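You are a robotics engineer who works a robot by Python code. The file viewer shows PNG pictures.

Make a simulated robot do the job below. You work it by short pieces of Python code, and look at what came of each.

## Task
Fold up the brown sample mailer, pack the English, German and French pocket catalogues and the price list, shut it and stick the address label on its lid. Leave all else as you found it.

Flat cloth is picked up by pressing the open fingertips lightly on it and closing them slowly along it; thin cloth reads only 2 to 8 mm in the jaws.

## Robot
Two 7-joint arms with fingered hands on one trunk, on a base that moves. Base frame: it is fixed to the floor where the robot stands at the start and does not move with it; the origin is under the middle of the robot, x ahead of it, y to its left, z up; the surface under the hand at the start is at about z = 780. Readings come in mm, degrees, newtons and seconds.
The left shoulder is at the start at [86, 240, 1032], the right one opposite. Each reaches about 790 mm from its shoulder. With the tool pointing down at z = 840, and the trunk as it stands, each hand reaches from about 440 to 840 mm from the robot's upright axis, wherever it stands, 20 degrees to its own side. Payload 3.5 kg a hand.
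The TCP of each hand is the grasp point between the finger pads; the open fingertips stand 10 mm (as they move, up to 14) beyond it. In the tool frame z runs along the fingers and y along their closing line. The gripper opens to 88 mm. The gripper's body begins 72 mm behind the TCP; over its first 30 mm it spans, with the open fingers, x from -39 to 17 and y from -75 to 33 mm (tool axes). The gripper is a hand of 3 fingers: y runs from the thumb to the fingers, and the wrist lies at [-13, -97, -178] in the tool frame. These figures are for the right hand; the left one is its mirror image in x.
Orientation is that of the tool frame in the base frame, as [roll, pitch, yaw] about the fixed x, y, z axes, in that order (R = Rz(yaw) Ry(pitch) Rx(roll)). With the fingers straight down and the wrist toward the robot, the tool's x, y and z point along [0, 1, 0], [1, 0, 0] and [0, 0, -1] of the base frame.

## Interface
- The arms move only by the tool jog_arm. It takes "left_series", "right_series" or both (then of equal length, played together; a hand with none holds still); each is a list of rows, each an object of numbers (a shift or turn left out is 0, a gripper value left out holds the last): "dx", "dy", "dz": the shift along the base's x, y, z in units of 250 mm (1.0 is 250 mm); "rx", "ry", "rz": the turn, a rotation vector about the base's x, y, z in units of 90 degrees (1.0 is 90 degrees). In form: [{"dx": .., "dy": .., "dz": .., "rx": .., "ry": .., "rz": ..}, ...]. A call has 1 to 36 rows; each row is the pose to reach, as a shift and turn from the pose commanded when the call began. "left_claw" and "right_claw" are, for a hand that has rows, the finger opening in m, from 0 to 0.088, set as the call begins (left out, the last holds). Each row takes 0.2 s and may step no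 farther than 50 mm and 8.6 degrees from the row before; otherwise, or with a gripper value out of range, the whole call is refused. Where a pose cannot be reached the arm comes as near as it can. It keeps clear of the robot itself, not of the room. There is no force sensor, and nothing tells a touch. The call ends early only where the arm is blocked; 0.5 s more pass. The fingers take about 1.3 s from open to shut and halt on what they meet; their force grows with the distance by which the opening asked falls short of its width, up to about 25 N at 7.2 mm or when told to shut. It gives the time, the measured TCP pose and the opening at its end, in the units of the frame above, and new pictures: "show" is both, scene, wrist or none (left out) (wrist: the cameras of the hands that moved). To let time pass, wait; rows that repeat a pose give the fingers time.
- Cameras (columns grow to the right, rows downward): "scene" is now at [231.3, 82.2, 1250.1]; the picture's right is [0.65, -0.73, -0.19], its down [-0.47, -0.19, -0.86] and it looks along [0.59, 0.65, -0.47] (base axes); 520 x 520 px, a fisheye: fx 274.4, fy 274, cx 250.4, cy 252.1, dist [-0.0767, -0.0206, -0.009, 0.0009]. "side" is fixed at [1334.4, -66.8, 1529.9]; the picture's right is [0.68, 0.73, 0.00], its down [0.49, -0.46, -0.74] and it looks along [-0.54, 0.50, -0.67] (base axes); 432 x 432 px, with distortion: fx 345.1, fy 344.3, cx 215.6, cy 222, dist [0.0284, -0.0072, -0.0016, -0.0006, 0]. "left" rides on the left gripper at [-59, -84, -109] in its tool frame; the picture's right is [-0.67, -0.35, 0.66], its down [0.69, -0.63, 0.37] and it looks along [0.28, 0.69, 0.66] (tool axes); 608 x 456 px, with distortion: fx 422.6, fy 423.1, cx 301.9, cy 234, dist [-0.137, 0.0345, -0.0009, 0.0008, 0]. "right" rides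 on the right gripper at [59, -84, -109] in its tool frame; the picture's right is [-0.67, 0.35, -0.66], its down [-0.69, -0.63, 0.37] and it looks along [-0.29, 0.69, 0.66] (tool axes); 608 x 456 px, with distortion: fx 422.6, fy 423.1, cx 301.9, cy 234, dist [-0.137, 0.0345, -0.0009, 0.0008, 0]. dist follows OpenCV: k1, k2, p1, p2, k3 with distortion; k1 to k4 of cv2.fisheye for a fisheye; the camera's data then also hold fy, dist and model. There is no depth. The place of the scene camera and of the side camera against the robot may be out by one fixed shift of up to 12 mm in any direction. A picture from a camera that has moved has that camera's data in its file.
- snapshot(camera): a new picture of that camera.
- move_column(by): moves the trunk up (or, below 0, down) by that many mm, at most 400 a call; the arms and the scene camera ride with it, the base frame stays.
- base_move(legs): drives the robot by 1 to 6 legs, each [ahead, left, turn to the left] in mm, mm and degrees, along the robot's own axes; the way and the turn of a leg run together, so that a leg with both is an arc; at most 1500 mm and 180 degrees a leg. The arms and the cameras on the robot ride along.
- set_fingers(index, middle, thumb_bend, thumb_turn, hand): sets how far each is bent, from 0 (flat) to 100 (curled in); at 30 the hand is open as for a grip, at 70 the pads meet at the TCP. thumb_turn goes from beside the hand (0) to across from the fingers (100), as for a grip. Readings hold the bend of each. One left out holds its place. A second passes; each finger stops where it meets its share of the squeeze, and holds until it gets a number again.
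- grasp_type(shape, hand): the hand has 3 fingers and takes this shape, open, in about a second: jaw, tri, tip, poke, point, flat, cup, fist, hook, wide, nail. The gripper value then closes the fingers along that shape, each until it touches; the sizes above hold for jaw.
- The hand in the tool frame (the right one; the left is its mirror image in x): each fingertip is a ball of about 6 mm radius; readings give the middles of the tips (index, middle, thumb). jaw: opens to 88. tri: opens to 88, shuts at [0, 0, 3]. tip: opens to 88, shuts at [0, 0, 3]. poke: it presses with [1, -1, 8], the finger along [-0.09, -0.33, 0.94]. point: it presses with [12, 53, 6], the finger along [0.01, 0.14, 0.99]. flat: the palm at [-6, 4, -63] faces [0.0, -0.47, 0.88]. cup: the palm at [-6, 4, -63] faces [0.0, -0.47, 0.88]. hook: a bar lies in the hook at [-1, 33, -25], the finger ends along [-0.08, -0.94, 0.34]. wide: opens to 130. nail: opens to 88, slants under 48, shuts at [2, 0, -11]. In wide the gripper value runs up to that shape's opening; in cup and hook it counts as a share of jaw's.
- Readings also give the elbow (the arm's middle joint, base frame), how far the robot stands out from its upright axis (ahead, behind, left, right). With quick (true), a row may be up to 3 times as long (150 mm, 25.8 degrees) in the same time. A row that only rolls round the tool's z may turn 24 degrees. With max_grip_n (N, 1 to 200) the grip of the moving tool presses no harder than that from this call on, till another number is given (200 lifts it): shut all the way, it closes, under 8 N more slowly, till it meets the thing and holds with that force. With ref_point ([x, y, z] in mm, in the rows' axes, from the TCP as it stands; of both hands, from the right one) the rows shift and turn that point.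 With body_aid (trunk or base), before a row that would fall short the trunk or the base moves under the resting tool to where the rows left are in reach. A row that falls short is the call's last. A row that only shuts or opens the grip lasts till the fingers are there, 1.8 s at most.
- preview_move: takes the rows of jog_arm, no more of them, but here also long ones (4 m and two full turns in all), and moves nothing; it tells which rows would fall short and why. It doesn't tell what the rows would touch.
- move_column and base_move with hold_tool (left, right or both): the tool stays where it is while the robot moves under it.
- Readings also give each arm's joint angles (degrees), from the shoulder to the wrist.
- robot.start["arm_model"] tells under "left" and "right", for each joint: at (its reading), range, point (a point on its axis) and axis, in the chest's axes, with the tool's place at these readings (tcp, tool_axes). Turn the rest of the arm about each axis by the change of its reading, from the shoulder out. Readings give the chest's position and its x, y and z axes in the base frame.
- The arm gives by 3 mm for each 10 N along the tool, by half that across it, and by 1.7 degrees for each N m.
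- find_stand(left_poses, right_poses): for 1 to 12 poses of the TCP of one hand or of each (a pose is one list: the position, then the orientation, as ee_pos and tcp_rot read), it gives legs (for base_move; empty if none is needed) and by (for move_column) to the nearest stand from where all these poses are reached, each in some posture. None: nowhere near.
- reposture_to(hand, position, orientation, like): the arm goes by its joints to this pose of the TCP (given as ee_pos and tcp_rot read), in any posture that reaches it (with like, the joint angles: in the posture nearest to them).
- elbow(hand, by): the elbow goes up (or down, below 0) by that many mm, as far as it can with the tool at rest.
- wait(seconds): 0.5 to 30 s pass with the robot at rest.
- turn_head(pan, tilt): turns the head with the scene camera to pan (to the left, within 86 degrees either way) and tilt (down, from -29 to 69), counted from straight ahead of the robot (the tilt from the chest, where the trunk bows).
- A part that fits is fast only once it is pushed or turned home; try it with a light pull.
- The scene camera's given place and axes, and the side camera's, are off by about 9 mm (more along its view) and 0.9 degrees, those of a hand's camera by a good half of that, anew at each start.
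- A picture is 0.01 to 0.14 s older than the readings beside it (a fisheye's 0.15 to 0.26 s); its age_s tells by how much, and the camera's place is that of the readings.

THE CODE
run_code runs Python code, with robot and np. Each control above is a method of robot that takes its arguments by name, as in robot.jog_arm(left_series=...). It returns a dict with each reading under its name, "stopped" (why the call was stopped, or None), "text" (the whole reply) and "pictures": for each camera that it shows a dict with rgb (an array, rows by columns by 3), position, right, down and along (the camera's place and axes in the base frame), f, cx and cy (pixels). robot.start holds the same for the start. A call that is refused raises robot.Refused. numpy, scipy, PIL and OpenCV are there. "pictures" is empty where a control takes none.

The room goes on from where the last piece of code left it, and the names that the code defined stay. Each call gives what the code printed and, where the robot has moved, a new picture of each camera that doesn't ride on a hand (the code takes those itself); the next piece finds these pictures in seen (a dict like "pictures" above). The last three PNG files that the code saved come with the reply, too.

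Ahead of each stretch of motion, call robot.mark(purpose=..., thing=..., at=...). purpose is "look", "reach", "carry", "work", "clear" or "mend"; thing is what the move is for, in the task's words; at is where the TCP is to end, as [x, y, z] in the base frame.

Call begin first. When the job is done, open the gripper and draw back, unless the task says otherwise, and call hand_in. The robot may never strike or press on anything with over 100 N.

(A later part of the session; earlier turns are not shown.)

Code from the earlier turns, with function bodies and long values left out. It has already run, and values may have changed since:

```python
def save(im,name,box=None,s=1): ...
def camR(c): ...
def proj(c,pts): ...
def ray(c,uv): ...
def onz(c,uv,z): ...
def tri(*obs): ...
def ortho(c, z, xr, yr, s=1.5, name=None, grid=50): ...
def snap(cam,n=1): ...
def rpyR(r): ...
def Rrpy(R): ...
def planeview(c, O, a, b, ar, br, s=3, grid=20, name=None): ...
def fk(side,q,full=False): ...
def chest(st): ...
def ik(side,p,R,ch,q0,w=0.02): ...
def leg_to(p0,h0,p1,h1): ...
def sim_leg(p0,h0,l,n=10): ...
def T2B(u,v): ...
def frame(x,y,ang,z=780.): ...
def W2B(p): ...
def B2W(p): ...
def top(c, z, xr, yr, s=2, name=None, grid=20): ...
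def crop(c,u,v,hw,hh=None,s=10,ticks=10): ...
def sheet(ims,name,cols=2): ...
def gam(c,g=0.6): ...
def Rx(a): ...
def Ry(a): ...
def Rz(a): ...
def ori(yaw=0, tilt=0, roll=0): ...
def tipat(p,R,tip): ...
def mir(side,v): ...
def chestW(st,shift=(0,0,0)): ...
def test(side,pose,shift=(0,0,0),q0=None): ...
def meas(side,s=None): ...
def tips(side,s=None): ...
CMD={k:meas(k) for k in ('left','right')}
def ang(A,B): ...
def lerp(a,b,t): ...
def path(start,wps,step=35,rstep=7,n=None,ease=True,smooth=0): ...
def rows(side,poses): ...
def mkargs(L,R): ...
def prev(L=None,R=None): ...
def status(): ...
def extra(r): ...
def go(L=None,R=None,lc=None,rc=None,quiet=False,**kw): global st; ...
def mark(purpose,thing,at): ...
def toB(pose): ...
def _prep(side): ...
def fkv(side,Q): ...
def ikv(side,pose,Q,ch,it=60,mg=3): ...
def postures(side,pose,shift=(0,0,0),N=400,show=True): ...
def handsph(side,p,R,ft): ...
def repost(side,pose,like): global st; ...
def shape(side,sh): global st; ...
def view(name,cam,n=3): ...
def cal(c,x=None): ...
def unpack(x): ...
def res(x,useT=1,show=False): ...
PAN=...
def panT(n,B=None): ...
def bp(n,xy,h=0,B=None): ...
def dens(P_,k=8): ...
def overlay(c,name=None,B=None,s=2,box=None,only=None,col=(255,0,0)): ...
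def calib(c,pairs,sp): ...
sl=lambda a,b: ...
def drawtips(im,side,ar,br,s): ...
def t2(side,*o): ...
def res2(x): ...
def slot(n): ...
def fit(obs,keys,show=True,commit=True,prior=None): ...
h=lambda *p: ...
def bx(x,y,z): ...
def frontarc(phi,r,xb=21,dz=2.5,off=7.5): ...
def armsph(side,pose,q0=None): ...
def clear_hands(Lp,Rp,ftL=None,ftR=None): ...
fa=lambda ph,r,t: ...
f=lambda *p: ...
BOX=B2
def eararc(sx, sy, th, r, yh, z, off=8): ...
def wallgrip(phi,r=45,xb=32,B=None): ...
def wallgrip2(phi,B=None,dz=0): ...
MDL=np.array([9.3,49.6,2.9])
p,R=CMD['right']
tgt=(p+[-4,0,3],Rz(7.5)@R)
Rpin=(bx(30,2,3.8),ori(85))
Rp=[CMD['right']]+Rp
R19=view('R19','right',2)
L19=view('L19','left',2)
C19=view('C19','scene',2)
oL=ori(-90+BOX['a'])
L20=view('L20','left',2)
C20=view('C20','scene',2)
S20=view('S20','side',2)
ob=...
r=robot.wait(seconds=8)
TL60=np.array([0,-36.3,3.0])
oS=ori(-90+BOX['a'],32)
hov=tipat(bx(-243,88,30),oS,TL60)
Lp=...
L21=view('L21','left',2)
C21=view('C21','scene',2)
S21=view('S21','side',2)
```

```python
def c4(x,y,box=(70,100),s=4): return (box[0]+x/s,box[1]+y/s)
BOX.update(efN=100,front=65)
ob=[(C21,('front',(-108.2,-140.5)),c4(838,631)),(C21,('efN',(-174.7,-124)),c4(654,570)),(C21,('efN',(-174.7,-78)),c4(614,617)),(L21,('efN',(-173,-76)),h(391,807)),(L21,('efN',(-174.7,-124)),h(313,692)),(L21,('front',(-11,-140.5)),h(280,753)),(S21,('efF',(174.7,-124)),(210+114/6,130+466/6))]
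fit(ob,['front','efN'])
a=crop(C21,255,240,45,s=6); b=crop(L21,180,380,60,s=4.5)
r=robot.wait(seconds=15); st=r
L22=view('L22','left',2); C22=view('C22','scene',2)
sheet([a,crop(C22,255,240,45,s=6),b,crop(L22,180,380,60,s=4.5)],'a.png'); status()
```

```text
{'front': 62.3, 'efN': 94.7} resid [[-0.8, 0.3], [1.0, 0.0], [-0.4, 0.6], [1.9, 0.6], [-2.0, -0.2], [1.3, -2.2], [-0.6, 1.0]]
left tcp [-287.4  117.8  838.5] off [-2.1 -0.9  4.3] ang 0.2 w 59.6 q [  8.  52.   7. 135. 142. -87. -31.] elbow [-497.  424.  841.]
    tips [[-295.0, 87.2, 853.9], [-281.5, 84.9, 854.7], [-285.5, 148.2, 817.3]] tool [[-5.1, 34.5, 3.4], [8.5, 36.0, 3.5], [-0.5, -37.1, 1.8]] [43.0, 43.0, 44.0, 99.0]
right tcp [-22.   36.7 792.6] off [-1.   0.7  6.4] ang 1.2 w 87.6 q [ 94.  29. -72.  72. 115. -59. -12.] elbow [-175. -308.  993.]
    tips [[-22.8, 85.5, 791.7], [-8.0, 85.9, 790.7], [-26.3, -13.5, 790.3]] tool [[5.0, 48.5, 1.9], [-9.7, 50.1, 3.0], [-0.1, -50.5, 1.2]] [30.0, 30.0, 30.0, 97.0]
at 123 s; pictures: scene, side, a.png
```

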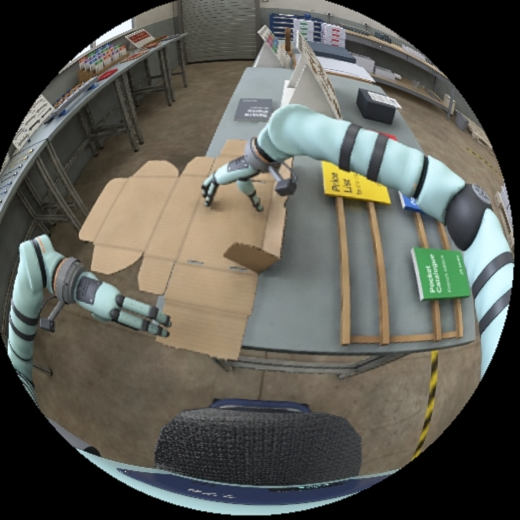

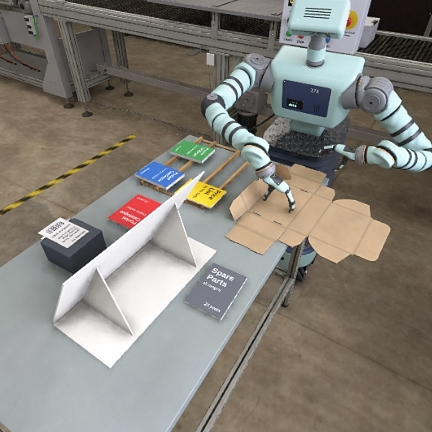

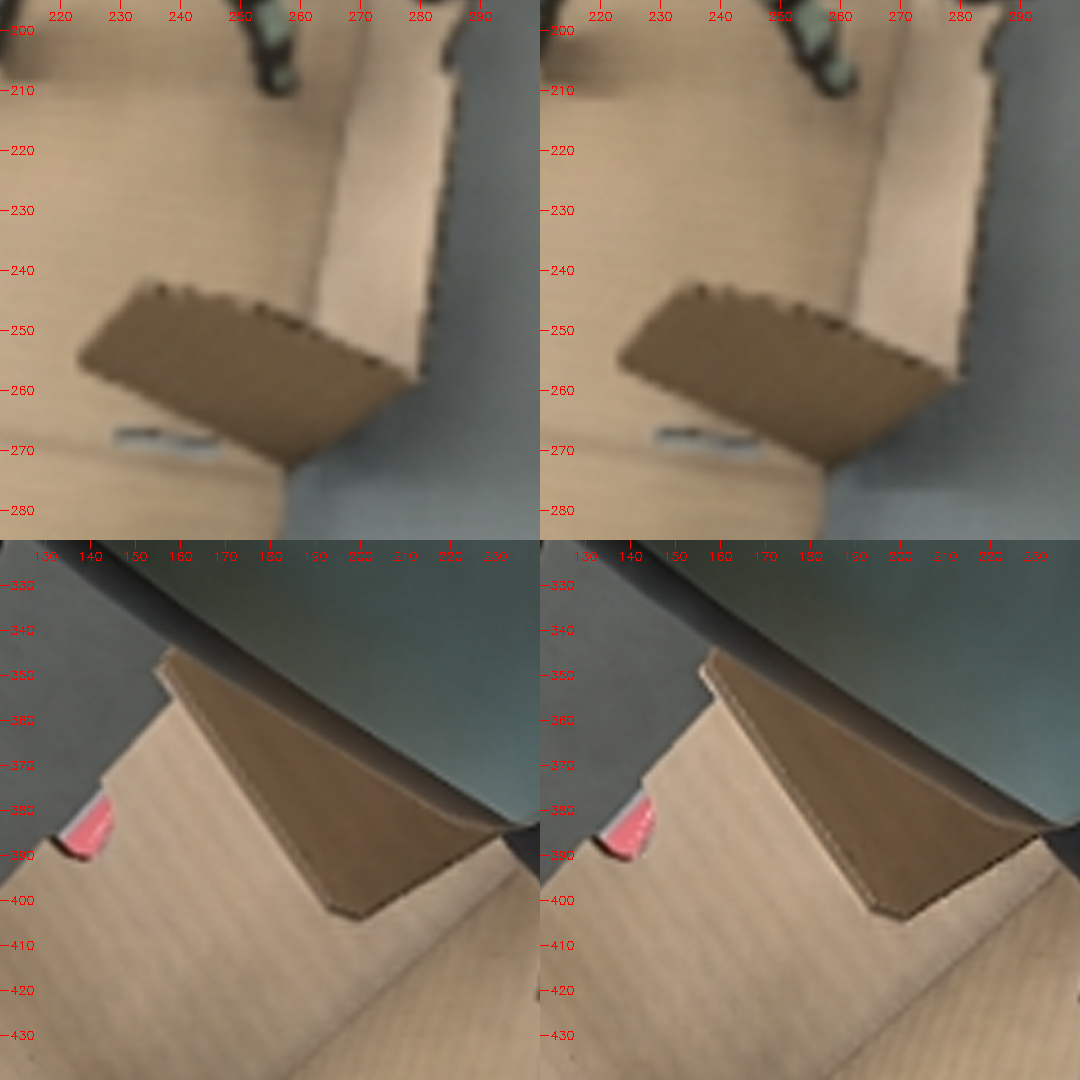

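```python
offL=np.array([-2.2,-0.9,3.0])
def sidearc(sx,phi,r,y):
    f=np.radians(phi); w=np.clip((phi-60)/30,0,1)
    d=(1-w)*(np.hypot(6.5*np.sin(f),9.2*np.cos(f))+1)+w*7.5
    return bx(sx*(109.7+r*np.cos(f)+d*np.sin(f)),y,-1+r*np.sin(f)-d*np.cos(f)-10*(1-w))
T_=lambda p:tipat(p-offL,oS,TL60)
La=path(CMD['left'],[T_(bx(-246.5,86,0))+(16,),T_(bx(-246.5,82,-21))+(12,),T_(bx(-246,56,-22))+(10,)])
prev(La); print(bx(-246,56,-22))
mark('reach','near side flap of the mailer',La[-1][0])
go(La)
L23=view('L23','left',2); overlay(L23,'a.png',s=1.5);
```

```text
every row is in reach
left fingertips at the last pose, as now bent (base frame): [[764.0, 985.0, 796.0], [767.0, 971.0, 798.0], [826.0, 993.0, 760.0]]
[-288.5  116.1  760.4]
  >> left joints allow a turn about the tool's z of: [160.0, -40.0]
left tcp [-289.4   88.7  780.2] off [-0.9  0.8  1. ] ang 0.1 w 59.6 q [  6.  44.  -2. 132. 130. -88. -36.] elbow [-513.  389.  806.]
    tips [[-296.9, 58.1, 795.6], [-283.5, 55.8, 796.4], [-287.5, 119.1, 759.0]] tool [[-5.1, 34.5, 3.4], [8.5, 36.0, 3.5], [-0.5, -37.1, 1.8]] [43.0, 43.0, 44.0, 99.0]
right tcp [-21.8  36.7 792.1] off [-0.8  0.7  5.9] ang 1.1 w 81.7 q [ 94.  28. -72.  71. 115. -59. -13.] elbow [-173. -306.  995.]
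    tips [[-22.6, 85.5, 791.1], [-7.8, 85.8, 790.1], [-26.0, -13.3, 789.7]] tool [[5.0, 48.5, 1.9], [-9.7, 50.1, 3.0], [-0.2, -50.2, 1.4]] [30.0, 30.0, 35.0, 97.0]
at 125 s; pictures: scene, side, a.png
```

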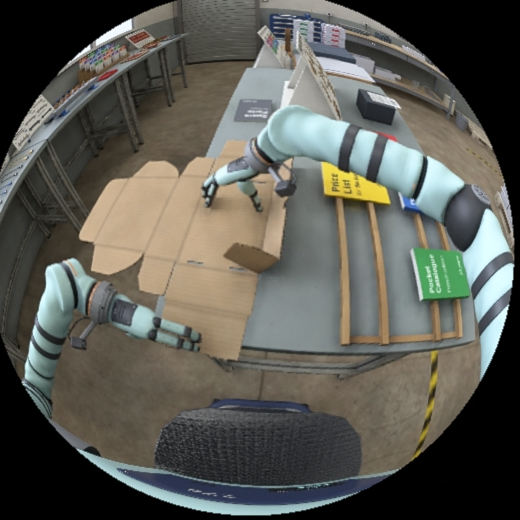

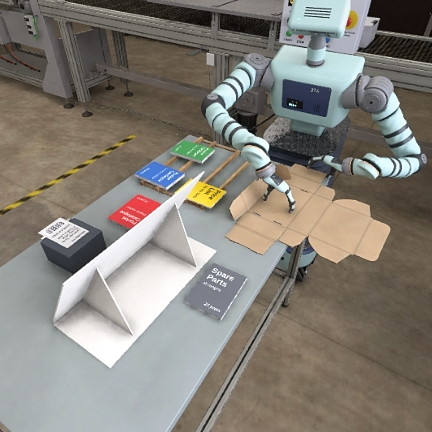

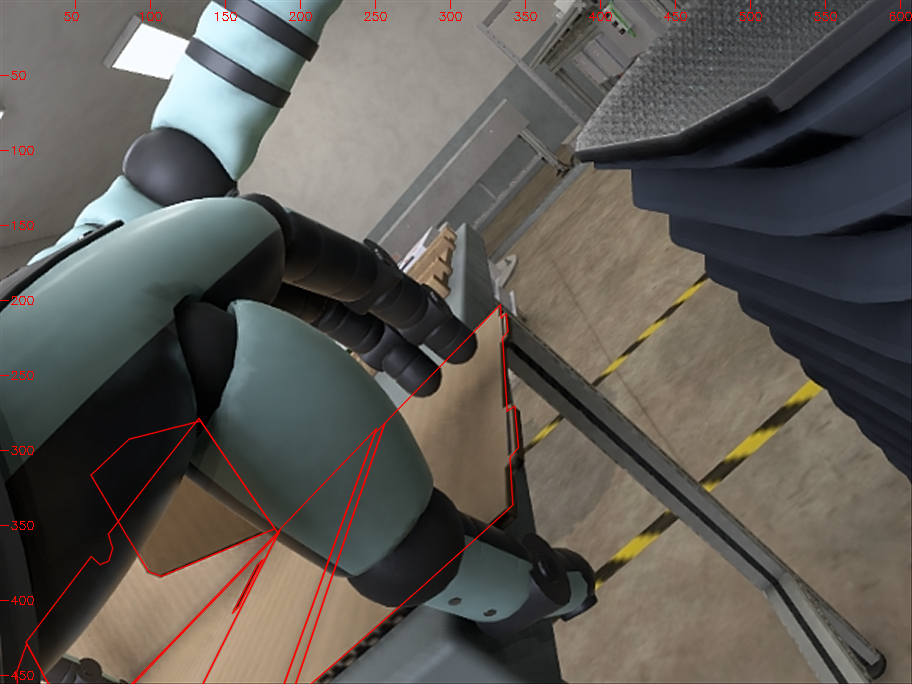

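```python
offL=np.array([-1.2,0.8,1.0])
Lb=path(CMD['left'],[T_(bx(-246,54,-12))+(7,),T_(sidearc(-1,5,136,55))+(8,),T_(sidearc(-1,13,134,55))+(12,)]+[T_(sidearc(-1,ph,r,55)) for ph,r in ((25,128),(40,125),(55,125),(70,125),(85,124))]+[T_(sidearc(-1,97,123,55))+(12,)],step=22)
prev(Lb); print(len(Lb),clear_hands(Lb,[meas('right')]))
mark('work','near side flap of the mailer',Lb[-1][0])
go(Lb)
L24=view('L24','left',2); C24=view('C24','scene',2); S24=view('S24','side',2)
BOX.update(outN=97,efN=105)
overlay(L24,'a.png'); overlay(S24,'b.png',s=6,box=(210,110,400,270)); overlay(C24,'c.png',s=4,box=(70,100,370,380));
```

```text
every row is in reach
left fingertips at the last pose, as now bent (base frame): [[793.0, 844.0, 942.0], [795.0, 831.0, 944.0], [854.0, 853.0, 906.0]]
15 [197. 195. 193. 188. 180. 169. 156. 144. 131. 117. 105.  92.  84.  78.  75.]
  >> left joints allow a turn about the tool's z of: [30.0, -140.0]
left tcp [-147.9   71.6  926. ] off [-1.7 -2.5  0.8] ang 0.1 w 60.3 q [ 47.  52.  -9. 113. 143. -88. -19.] elbow [-327.  392.  886.]
    tips [[-155.4, 41.0, 941.4], [-142.0, 38.7, 942.2], [-146.0, 100.5, 904.9]] tool [[-5.1, 34.5, 3.4], [8.5, 36.0, 3.5], [-0.3, -35.8, 2.5]] [43.0, 43.0, 43.0, 99.0]
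right tcp [-23.   36.3 791.5] off [-2.   0.3  5.3] ang 1.2 w 87.7 q [ 94.  28. -72.  72. 115. -59. -12.] elbow [-175. -306.  997.]
    tips [[-23.7, 85.1, 790.6], [-9.0, 85.4, 789.6], [-27.8, -14.3, 789.3]] tool [[5.0, 48.5, 1.9], [-9.7, 50.1, 3.0], [0.4, -50.9, 1.1]] [30.0, 30.0, 30.0, 97.0]
at 129 s; pictures: scene, side, a.png, b.png, c.png
```

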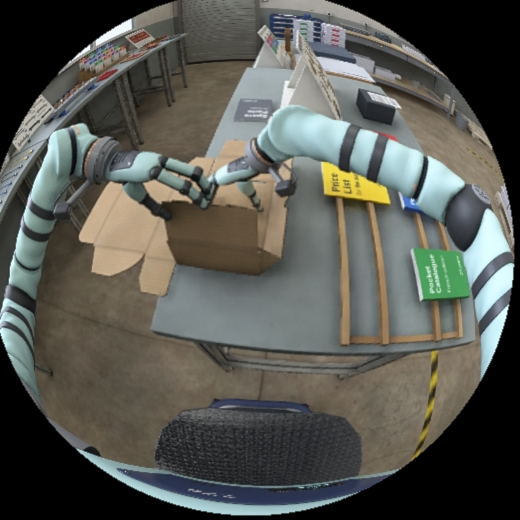

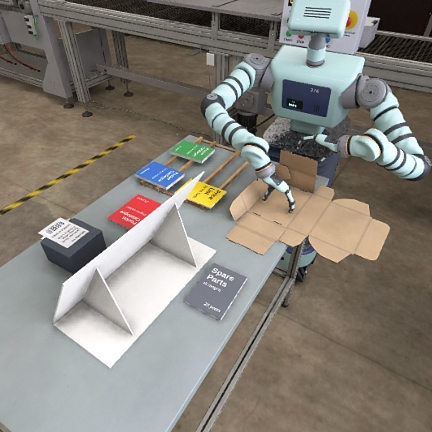

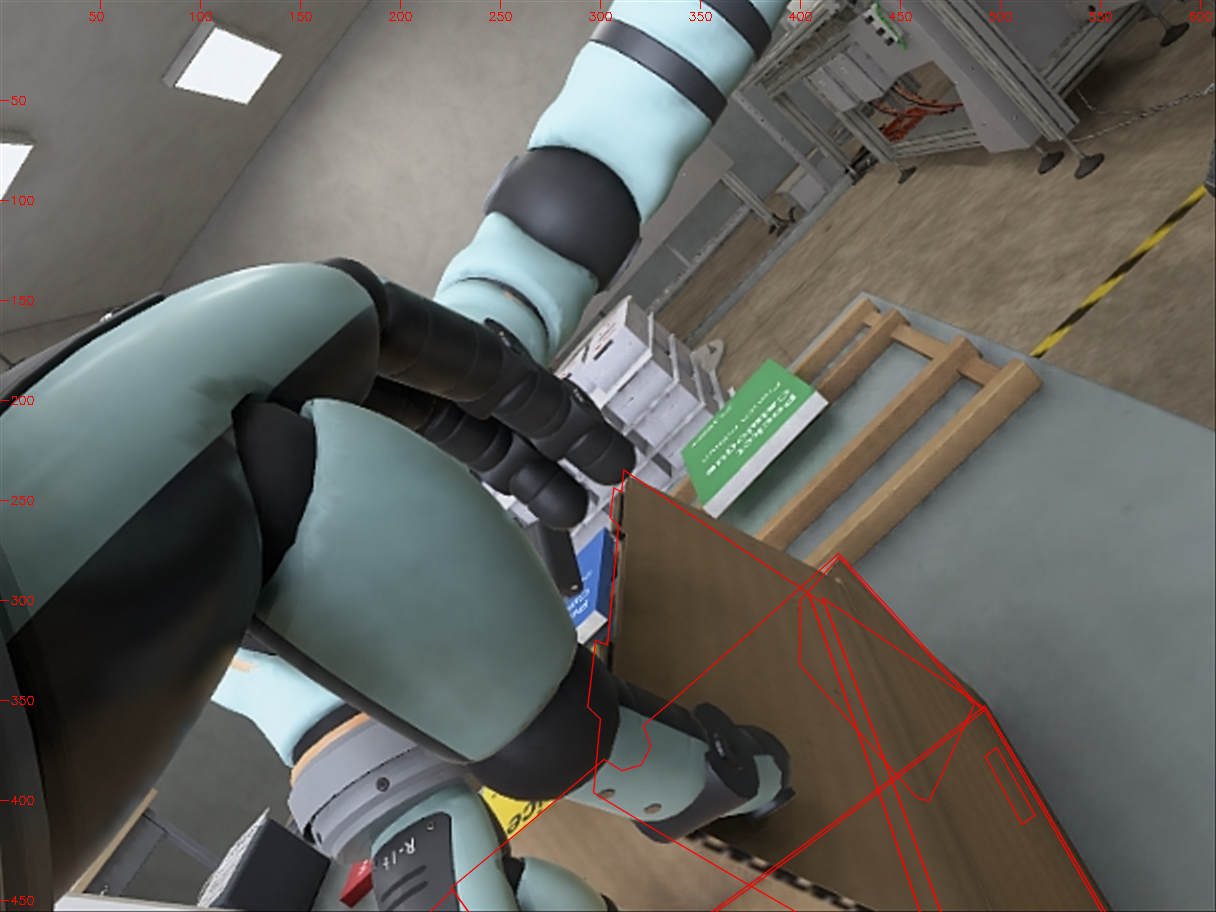

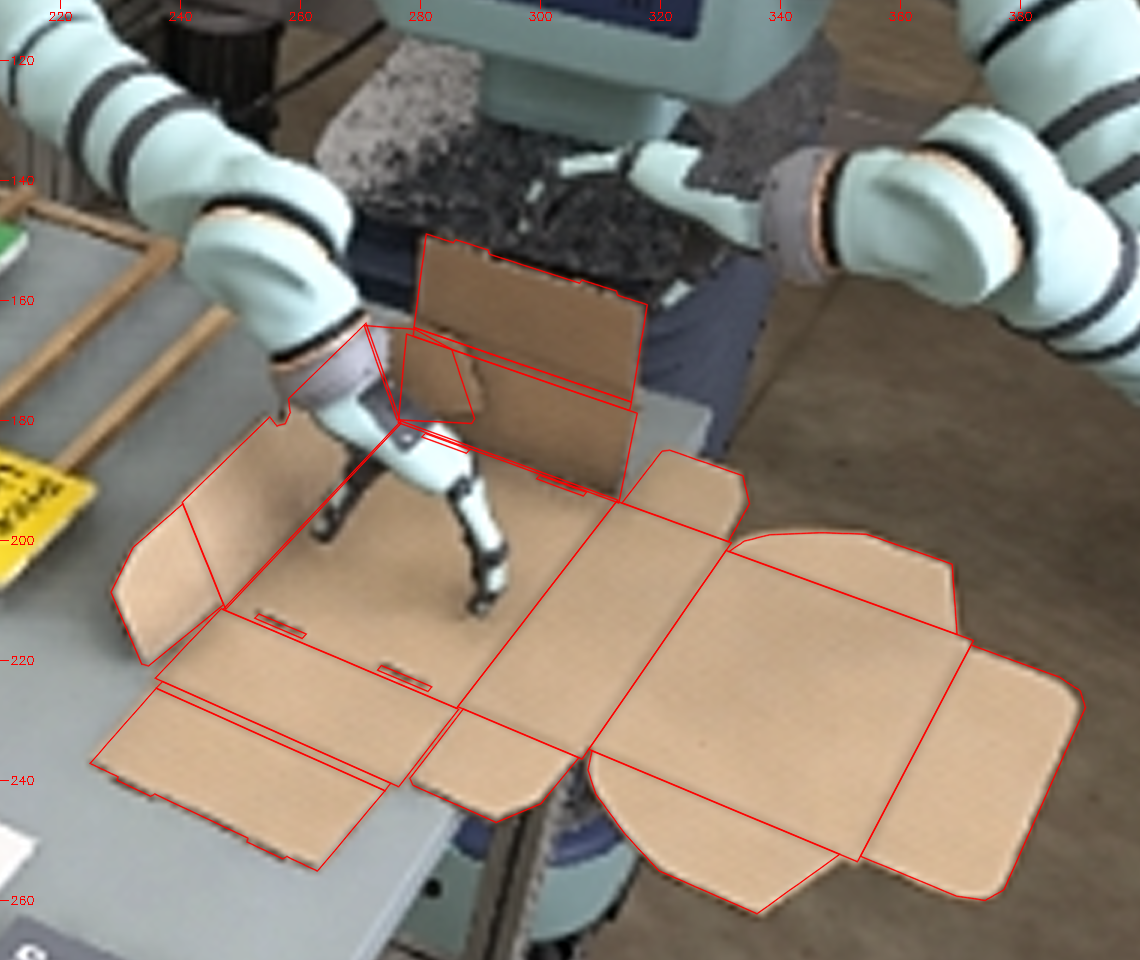

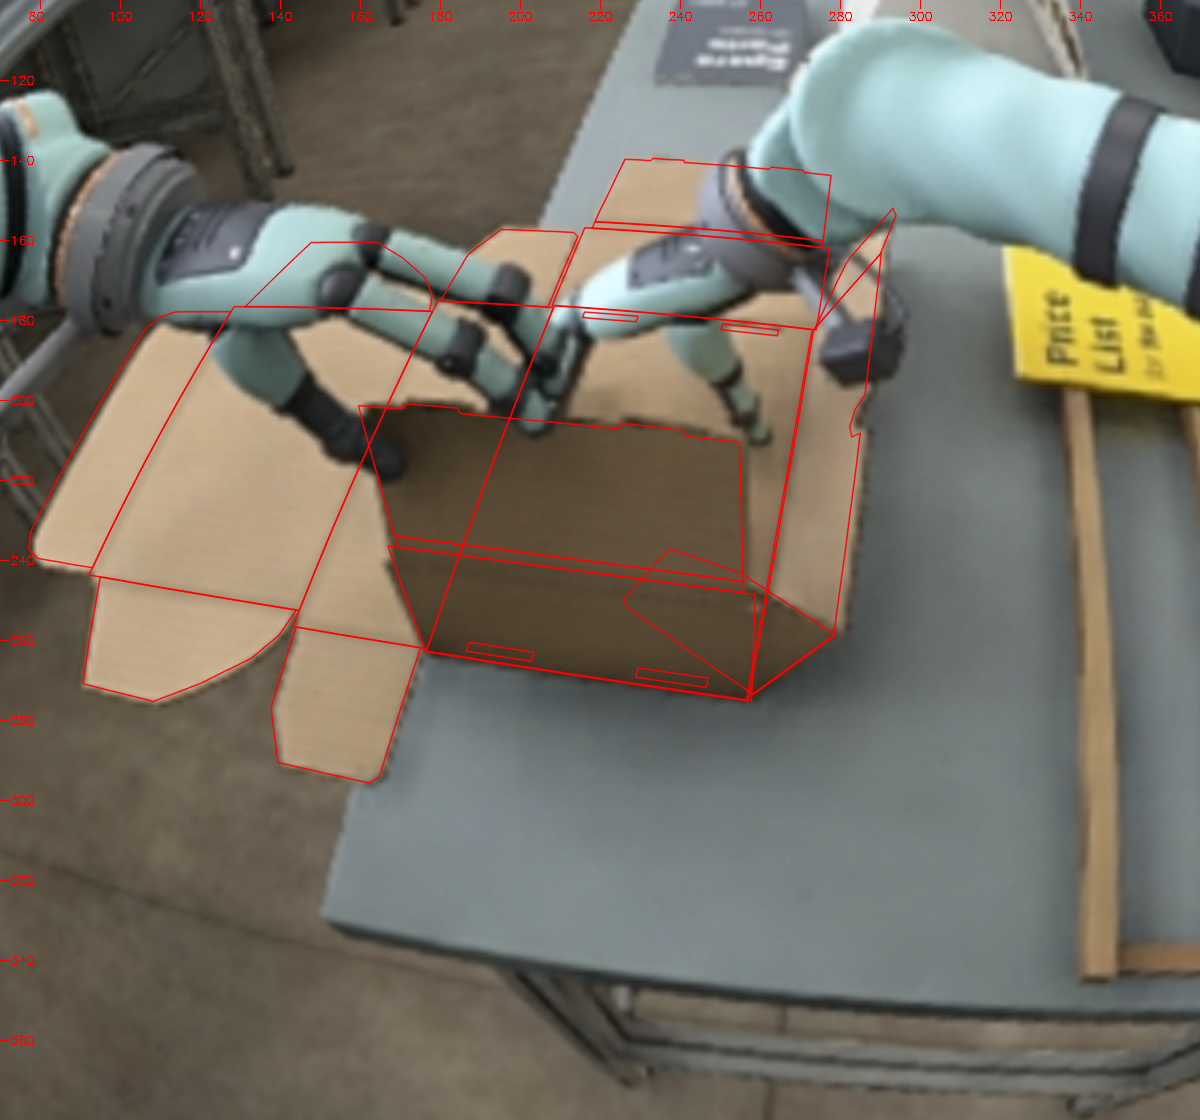

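```python
BOX.update(outN=93,spN=4,inN=3)
def flapgrip(beta,a1,a2,r=50,y=44):
    B=dict(BOX); B.update(outN=beta,spN=a1,inN=a2)
    p=bp('inN',(-186.2-r,y),-1,B); T=panT('inN',B)[:3,:3]
    n=T[:,2]; z=(-T[:,1]+T[:,0])/np.sqrt(2)      # fingers on the inner face; pointing to the front and to the spine
    return (p,np.c_[np.cross(n,z),n,z])
g=flapgrip(84,3,2)
th0=tips('left')[2]; print('thumb box',(th0-bx(0,0,0))@Rz(BOX['a']), 'grip',(g[0]-bx(0,0,0))@Rz(BOX['a']), ang(g[1],CMD['left'][1]))
th1=g[0]+g[1]@np.array([0,-7.5,3.])
pre=tipat(th1,g[1],TL60)
a=(CMD['left'][0]+CMD['left'][1]@TL60,CMD['left'][1])
Lr=[tipat(p,R,TL60) for p,R in path(a,[(th1,g[1])],rstep=8.2,ease=False)]
Lc=path(Lr[-1],[g],n=4,ease=False); Lc+=[Lc[-1]]*2
Lf=path(g,[flapgrip(80,8,6),flapgrip(74,16,8),flapgrip(66,32,8),flapgrip(55,55,8),flapgrip(44,78,8),flapgrip(35,97,8)],step=7,rstep=6)
prev(Lr+Lc+Lf); print(len(Lr),len(Lf),clear_hands(Lr+Lc+Lf,[meas('right')]))
q=None
for p in (Lr[5],Lr[-1],g,Lf[-1]): o=armsph('left',p,q); q=o[2]; print(o[2:],o[0][0],o[0][-1])
```

```text
thumb box [-102.7   51.4  122.5] grip [-118.2   44.   125.1] 90.11837846754389
every row is in reach
left fingertips at the last pose, as now bent (base frame): [[837.0, 850.0, 834.0], [846.0, 858.0, 827.0], [830.0, 897.0, 887.0]]
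11 11 [73. 71. 71. 72. 74. 72. 69. 68. 68. 68. 69. 75. 81. 88. 94. 94. 94. 94. 96. 96. 94. 92. 90. 88. 86. 85. 84. 83.]
(array([ 37.8,  63.4, -10. , 124.2, 114.2, -57.1,  23.8]), np.float64(1.8211101784990537e-13)) [-374.7  432.7  910.2] [-205.9  280.   998.4]
(array([ 37.7,  75.7, -15.5, 135.2,  85.5, -55.4,  88.4]), np.float64(1.3141380198069674e-13)) [-390.9  458.5  964. ] [-246.9  267.7 1014.2]
(array([ 31.1,  79.2, -10.7, 140.8,  83.7, -53.2,  91. ]), np.float64(3.193133222135345e-13)) [-413.3  467.9  974.8] [-274.7  271.  1015.4]
(array([ 60.6,  73.9, -41.3, 115.9, 133.2, -84.2, 100.4]), np.float64(1.9313263901516574e-13)) [-328.9  434.3  991.1] [-160.4  258.1 1005.3]
at 129 s; pictures: scene, side
```

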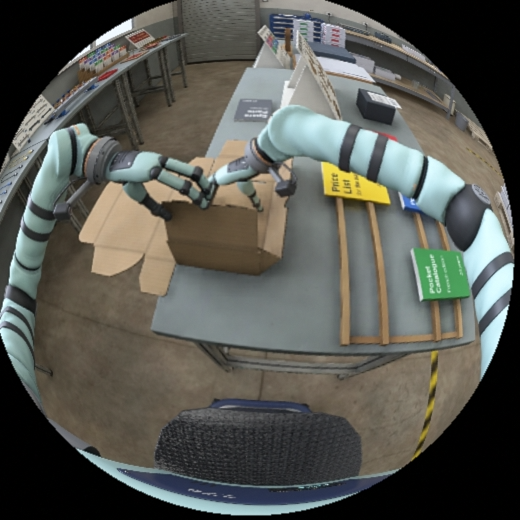

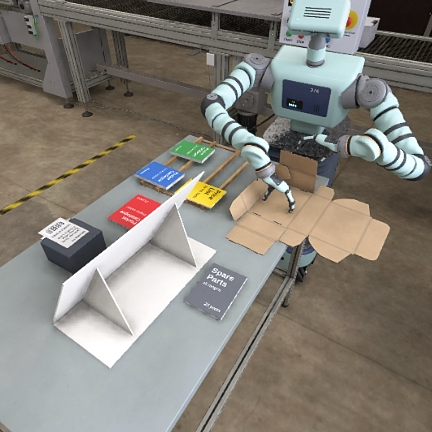

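```python
print(BOX); print(PAN); print(CMD); status()
```

```text
<lambda> (*p)
{'x': -47.549058379607786, 'y': 41.289677758631576, 'a': -4.4270155997221705, 'front': 62.30458609782952, 'back': 0.0, 'lid': 0.0, 'tuck': 0.0, 'efF': -11, 'ebF': 0.0, 'outF': 0.0, 'spF': 0.0, 'inF': 0.0, 'dF': 0.0, 'efN': 105, 'ebN': 0.0, 'outN': 93, 'spN': 4, 'inN': 3, 'dN': 0.0, 'roll': 0, 'dz': 0}
{'base': (None, None, None, [(-109.7, -71.3), (109.7, -71.3), (109.7, 71.3), (-109.7, 71.3)]), 'front': ('base', (0, -71.3), (-1, 0, 0), [(-108.2, -71.3), (108.2, -71.3), (108.2, -140.5), (11, -140.5), (8, -133), (0, -130), (-8, -133), (-11, -140.5), (-108.2, -140.5)]), 'back': ('base', (0, 71.3), (1, 0, 0), [(-108.2, 71.3), (108.2, 71.3), (108.2, 141.3), (-108.2, 141.3)]), 'lid': ('back', (0, 141.3), (1, 0, 0), [(-99.5, 141.3), (99.5, 141.3), (99.5, 280.8), (-99.5, 280.8)]), 'tuck': ('lid', (0, 280.8), (1, 0, 0), [(-95, 280.8), (95, 280.8), (95, 327), (90, 339), (78, 344.5), (-78, 344.5), (-90, 339), (-95, 327)]), 'efF': ('front', (108.2, 0), (0, -1, 0), [(108.2, -74.5), (171, -74.5), (174.7, -78), (174.7, -124), (150, -137), (108.2, -139.5)]), 'ebF': ('back', (108.2, 0), (0, -1, 0), [(108.2, 74.5), (171, 74.5), (174.7, 78), (174.7, 124), (150, 137), (108.2, 139.5)]), 'outF': ('base', (109.7, 0), (0, -1, 0), [(109.7, -72.5), (179.7, -72.5), (179.7, 72.5), (109.7, 72.5)]), 'spF': ('outF', (179.7, 0), (0, -1, 0), [(179.7, -68), (186.2, -68), (186.2, 68), (179.7, 68)]), 'inF': ('spF', (186.2, 0), (0, -1, 0), [(186.2, -68), (254.2, -66), (254.2, -49), (256.7, -48), (256.7, -28), (254.2, -27), (254.2, 27), (256.7, 28), (256.7, 48), (254.2, 49), (254.2, 66), (186.2, 68)]), 'dF': ('lid', (99.5, 0), (0, -1, 0), [(99.5, 143), (114, 147), (128, 157), (146, 180), (160, 203), (160, 252), (99.5, 272)]), 'efN':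 ('front', (-108.2, 0), (0, 1, 0), [(-108.2, -74.5), (-171, -74.5), (-174.7, -78), (-174.7, -124), (-150, -137), (-108.2, -139.5)]), 'ebN': ('back', (-108.2, 0), (0, 1, 0), [(-108.2, 74.5), (-171, 74.5), (-174.7, 78), (-174.7, 124), (-150, 137), (-108.2, 139.5)]), 'outN': ('base', (-109.7, 0), (0, 1, 0), [(-109.7, -72.5), (-179.7, -72.5), (-179.7, 72.5), (-109.7, 72.5)]), 'spN': ('outN', (-179.7, 0), (0, 1, 0), [(-179.7, -68), (-186.2, -68), (-186.2, 68), (-179.7, 68)]), 'inN': ('spN', (-186.2, 0), (0, 1, 0), [(-186.2, -68), (-254.2, -66), (-254.2, -49), (-256.7, -48), (-256.7, -28), (-254.2, -27), (-254.2, 27), (-256.7, 28), (-256.7, 48), (-254.2, 49), (-254.2, 66), (-186.2, 68)]), 'dN': ('lid', (-99.5, 0), (0, 1, 0), [(-99.5, 143), (-114, 147), (-128, 157), (-146, 180), (-160, 203), (-160, 252), (-99.5, 272)])}
{'left': (array([-146.2,   74.1,  925.2]), array([[ 1. , -0.1, -0. ],
       [-0.1, -0.8, -0.5],
       [ 0. ,  0.5, -0.8]])), 'right': (array([-21. ,  36. , 786.2]), array([[-1. ,  0.1,  0. ],
       [ 0.1,  1. ,  0. ],
       [ 0. ,  0. , -1. ]]))}
left tcp [-147.9   71.6  926. ] off [-1.7 -2.5  0.8] ang 0.1 w 60.3 q [ 47.  52.  -9. 113. 143. -88. -19.] elbow [-327.  392.  886.]
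    tips [[-155.4, 41.0, 941.4], [-142.0, 38.7, 942.2], [-146.0, 100.5, 904.9]] tool [[-5.1, 34.5, 3.4], [8.5, 36.0, 3.5], [-0.3, -35.8, 2.5]] [43.0, 43.0, 43.0, 99.0]
right tcp [-23.   36.3 791.5] off [-2.   0.3  5.3] ang 1.2 w 87.7 q [ 94.  28. -72.  72. 115. -59. -12.] elbow [-175. -306.  997.]
    tips [[-23.7, 85.1, 790.6], [-9.0, 85.4, 789.6], [-27.8, -14.3, 789.3]] tool [[5.0, 48.5, 1.9], [-9.7, 50.1, 3.0], [0.4, -50.9, 1.1]] [30.0, 30.0, 30.0, 97.0]
at 129 s; pictures: none, as the robot has not moved
```

```python
s0=view('s0','scene'); d0=view('d0','side')
overlay(s0,'o1.png',s=3); overlay(d0,'o2.png',s=6,box=(210,110,400,270))
for P in (Lr,Lc,Lf): print([np.round(p[0]).tolist() for p in P])
```

```text
[[-143.0, 73.0, 926.0], [-141.0, 73.0, 926.0], [-138.0, 74.0, 925.0], [-136.0, 75.0, 924.0], [-134.0, 76.0, 923.0], [-132.0, 78.0, 921.0], [-131.0, 80.0, 919.0], [-131.0, 83.0, 917.0], [-131.0, 86.0, 914.0], [-132.0, 89.0, 911.0], [-133.0, 92.0, 908.0]]
[[-140.0, 93.0, 908.0], [-148.0, 93.0, 908.0], [-155.0, 94.0, 908.0], [-162.0, 94.0, 908.0], [-162.0, 94.0, 908.0], [-162.0, 94.0, 908.0]]
[[-162.0, 94.0, 907.0], [-165.0, 95.0, 905.0], [-167.0, 95.0, 902.0], [-167.0, 95.0, 898.0], [-168.0, 95.0, 893.0], [-168.0, 95.0, 887.0], [-168.0, 95.0, 881.0], [-168.0, 95.0, 875.0], [-168.0, 95.0, 868.0], [-168.0, 95.0, 862.0], [-168.0, 95.0, 859.0]]
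at 129 s; pictures: o1.png, o2.png
```

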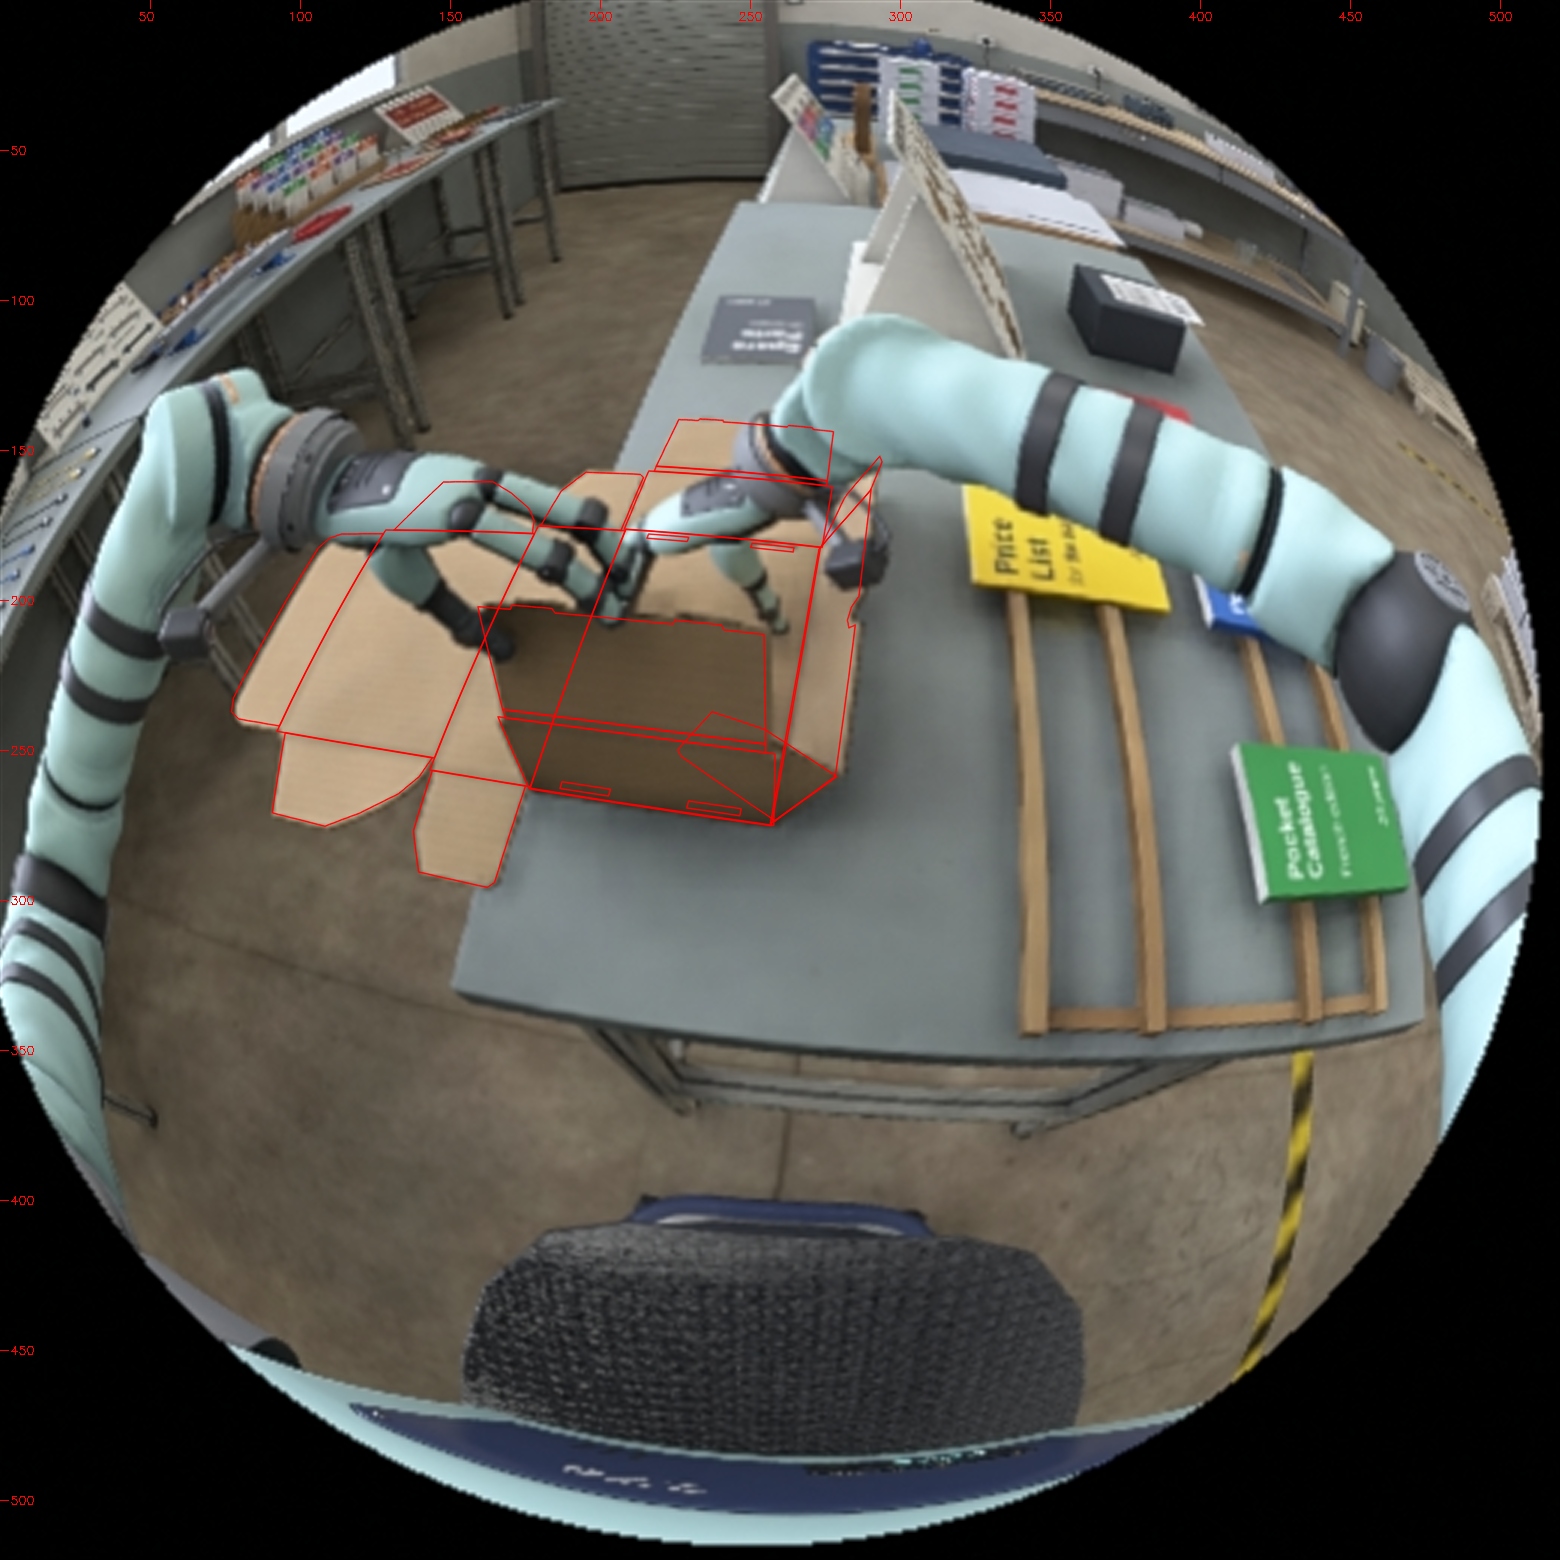

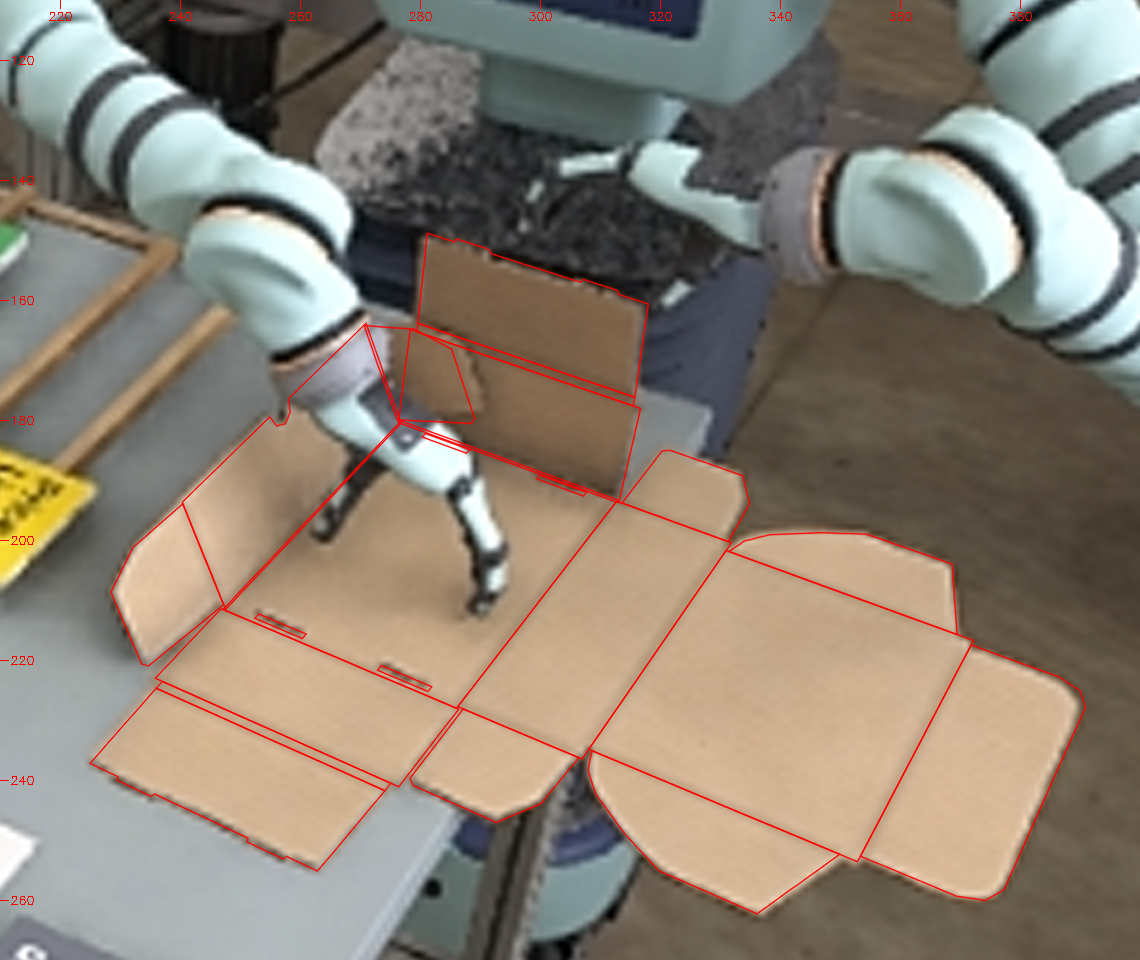

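```python
mark('reach','inner side wall of the mailer',Lc[-1][0])
go(L=Lr,quiet=True); go(L=Lc,lc=0)
s1=view('s1','scene'); d1=view('d1','side')
BOX.update(outN=84,spN=3,inN=2)
sheet([overlay(s1,s=4,box=(70,100,370,380)),overlay(d1,s=6,box=(210,110,400,270))],'o1.png')
```

```text
>> left joints allow a turn about the tool's z of: [110.0, -70.0]
  >> left joints allow a turn about the tool's z of: [110.0, -70.0]
left tcp [-164.5   93.2  910.1] off [-2.5 -1.1  2.6] ang 0.1 w 37.1 q [ 30.  76.  -8. 142.  85. -58.  92.] elbow [-412.  463.  958.]
    tips [[-151.7, 85.9, 910.5], [-152.1, 96.7, 901.7], [-202.3, 94.1, 907.8]] tool [[-4.6, 13.4, 4.3], [9.2, 12.0, 3.0], [-0.2, -37.8, 2.5]] [63.0, 64.0, 43.0, 99.0]
right tcp [-23.   36.1 791.2] off [-2.   0.1  5. ] ang 1.1 w 82.6 q [ 94.  29. -72.  72. 115. -60. -12.] elbow [-175. -306.  997.]
    tips [[-23.7, 84.9, 790.2], [-8.9, 85.2, 789.2], [-27.1, -13.8, 789.2]] tool [[5.0, 48.5, 1.9], [-9.7, 50.1, 3.0], [-0.2, -50.1, 1.0]] [30.0, 30.0, 34.0, 97.0]
at 134 s; pictures: scene, side
```

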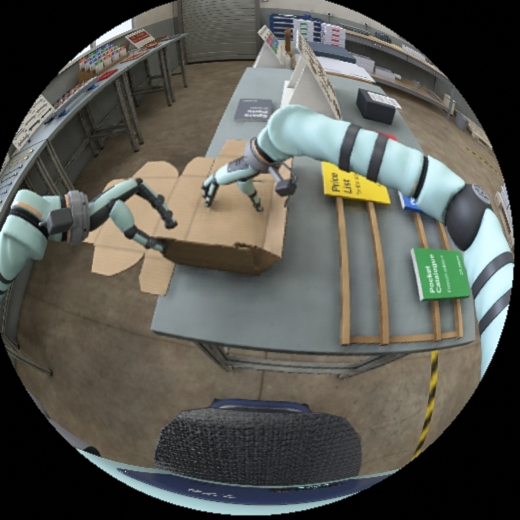

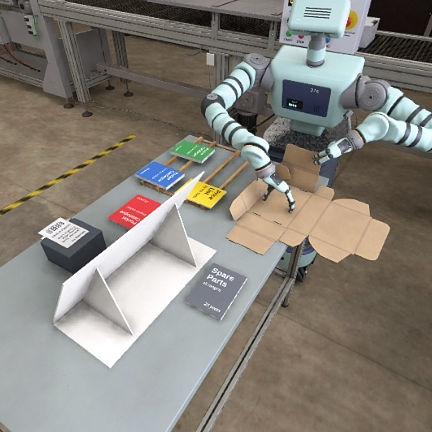

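View /tmp/o1.png

```text
The path /tmp/o1.png does not exist. Please provide a valid path.
```

```python
import os; print(os.getcwd())
r=robot.snapshot(camera='left'); print(r['text'][:1500])
l1=view('l1','left'); s1=view('s1','scene'); d1=view('d1','side')
overlay(l1,'o2.png',s=2)
sheet([overlay(s1,s=4,box=(70,100,370,380)),overlay(d1,s=6,box=(210,110,400,270))],'o1.png')
```

```text
/workdir/runs/start0
taken
at 134 s; pictures: o2.png
```

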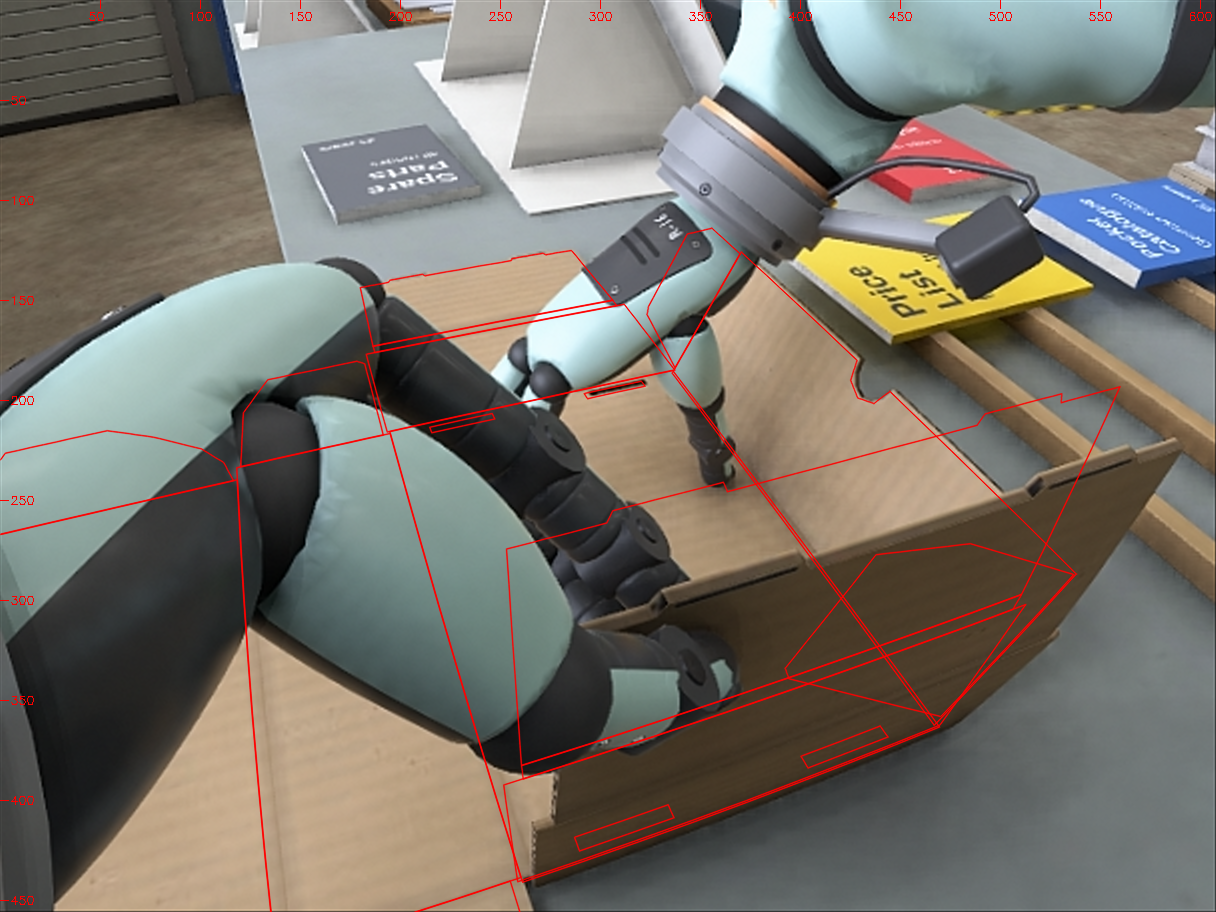

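```python
st=robot.wait(seconds=0.5); status()
l1=view('l1','left'); overlay(l1,'o2.png',s=2)
```

```text
left tcp [-163.7   94.6  910.5] off [-1.7  0.3  3. ] ang 0.1 w 0.0 q [ 31.  76.  -8. 142.  85. -58.  92.] elbow [-412.  462.  958.]
    tips [[-171.4, 93.0, 913.1], [-170.3, 101.3, 904.1], [-181.5, 93.7, 909.6]] tool [[-3.5, -7.5, -0.4], [8.8, -7.2, 0.1], [-1.1, -17.7, 2.0]] [74.0, 74.0, 60.0, 100.0]
right tcp [-23.   36.1 791.8] off [-2.   0.1  5.6] ang 1.2 w 83.1 q [ 94.  29. -72.  72. 115. -59. -13.] elbow [-175. -306.  997.]
    tips [[-23.8, 84.9, 790.9], [-9.5, 85.1, 789.3], [-27.2, -13.8, 789.8]] tool [[5.0, 48.5, 1.9], [-9.2, 49.9, 3.6], [-0.2, -50.1, 1.0]] [30.0, 30.0, 34.0, 97.0]
at 135 s; pictures: scene, side, o2.png
```

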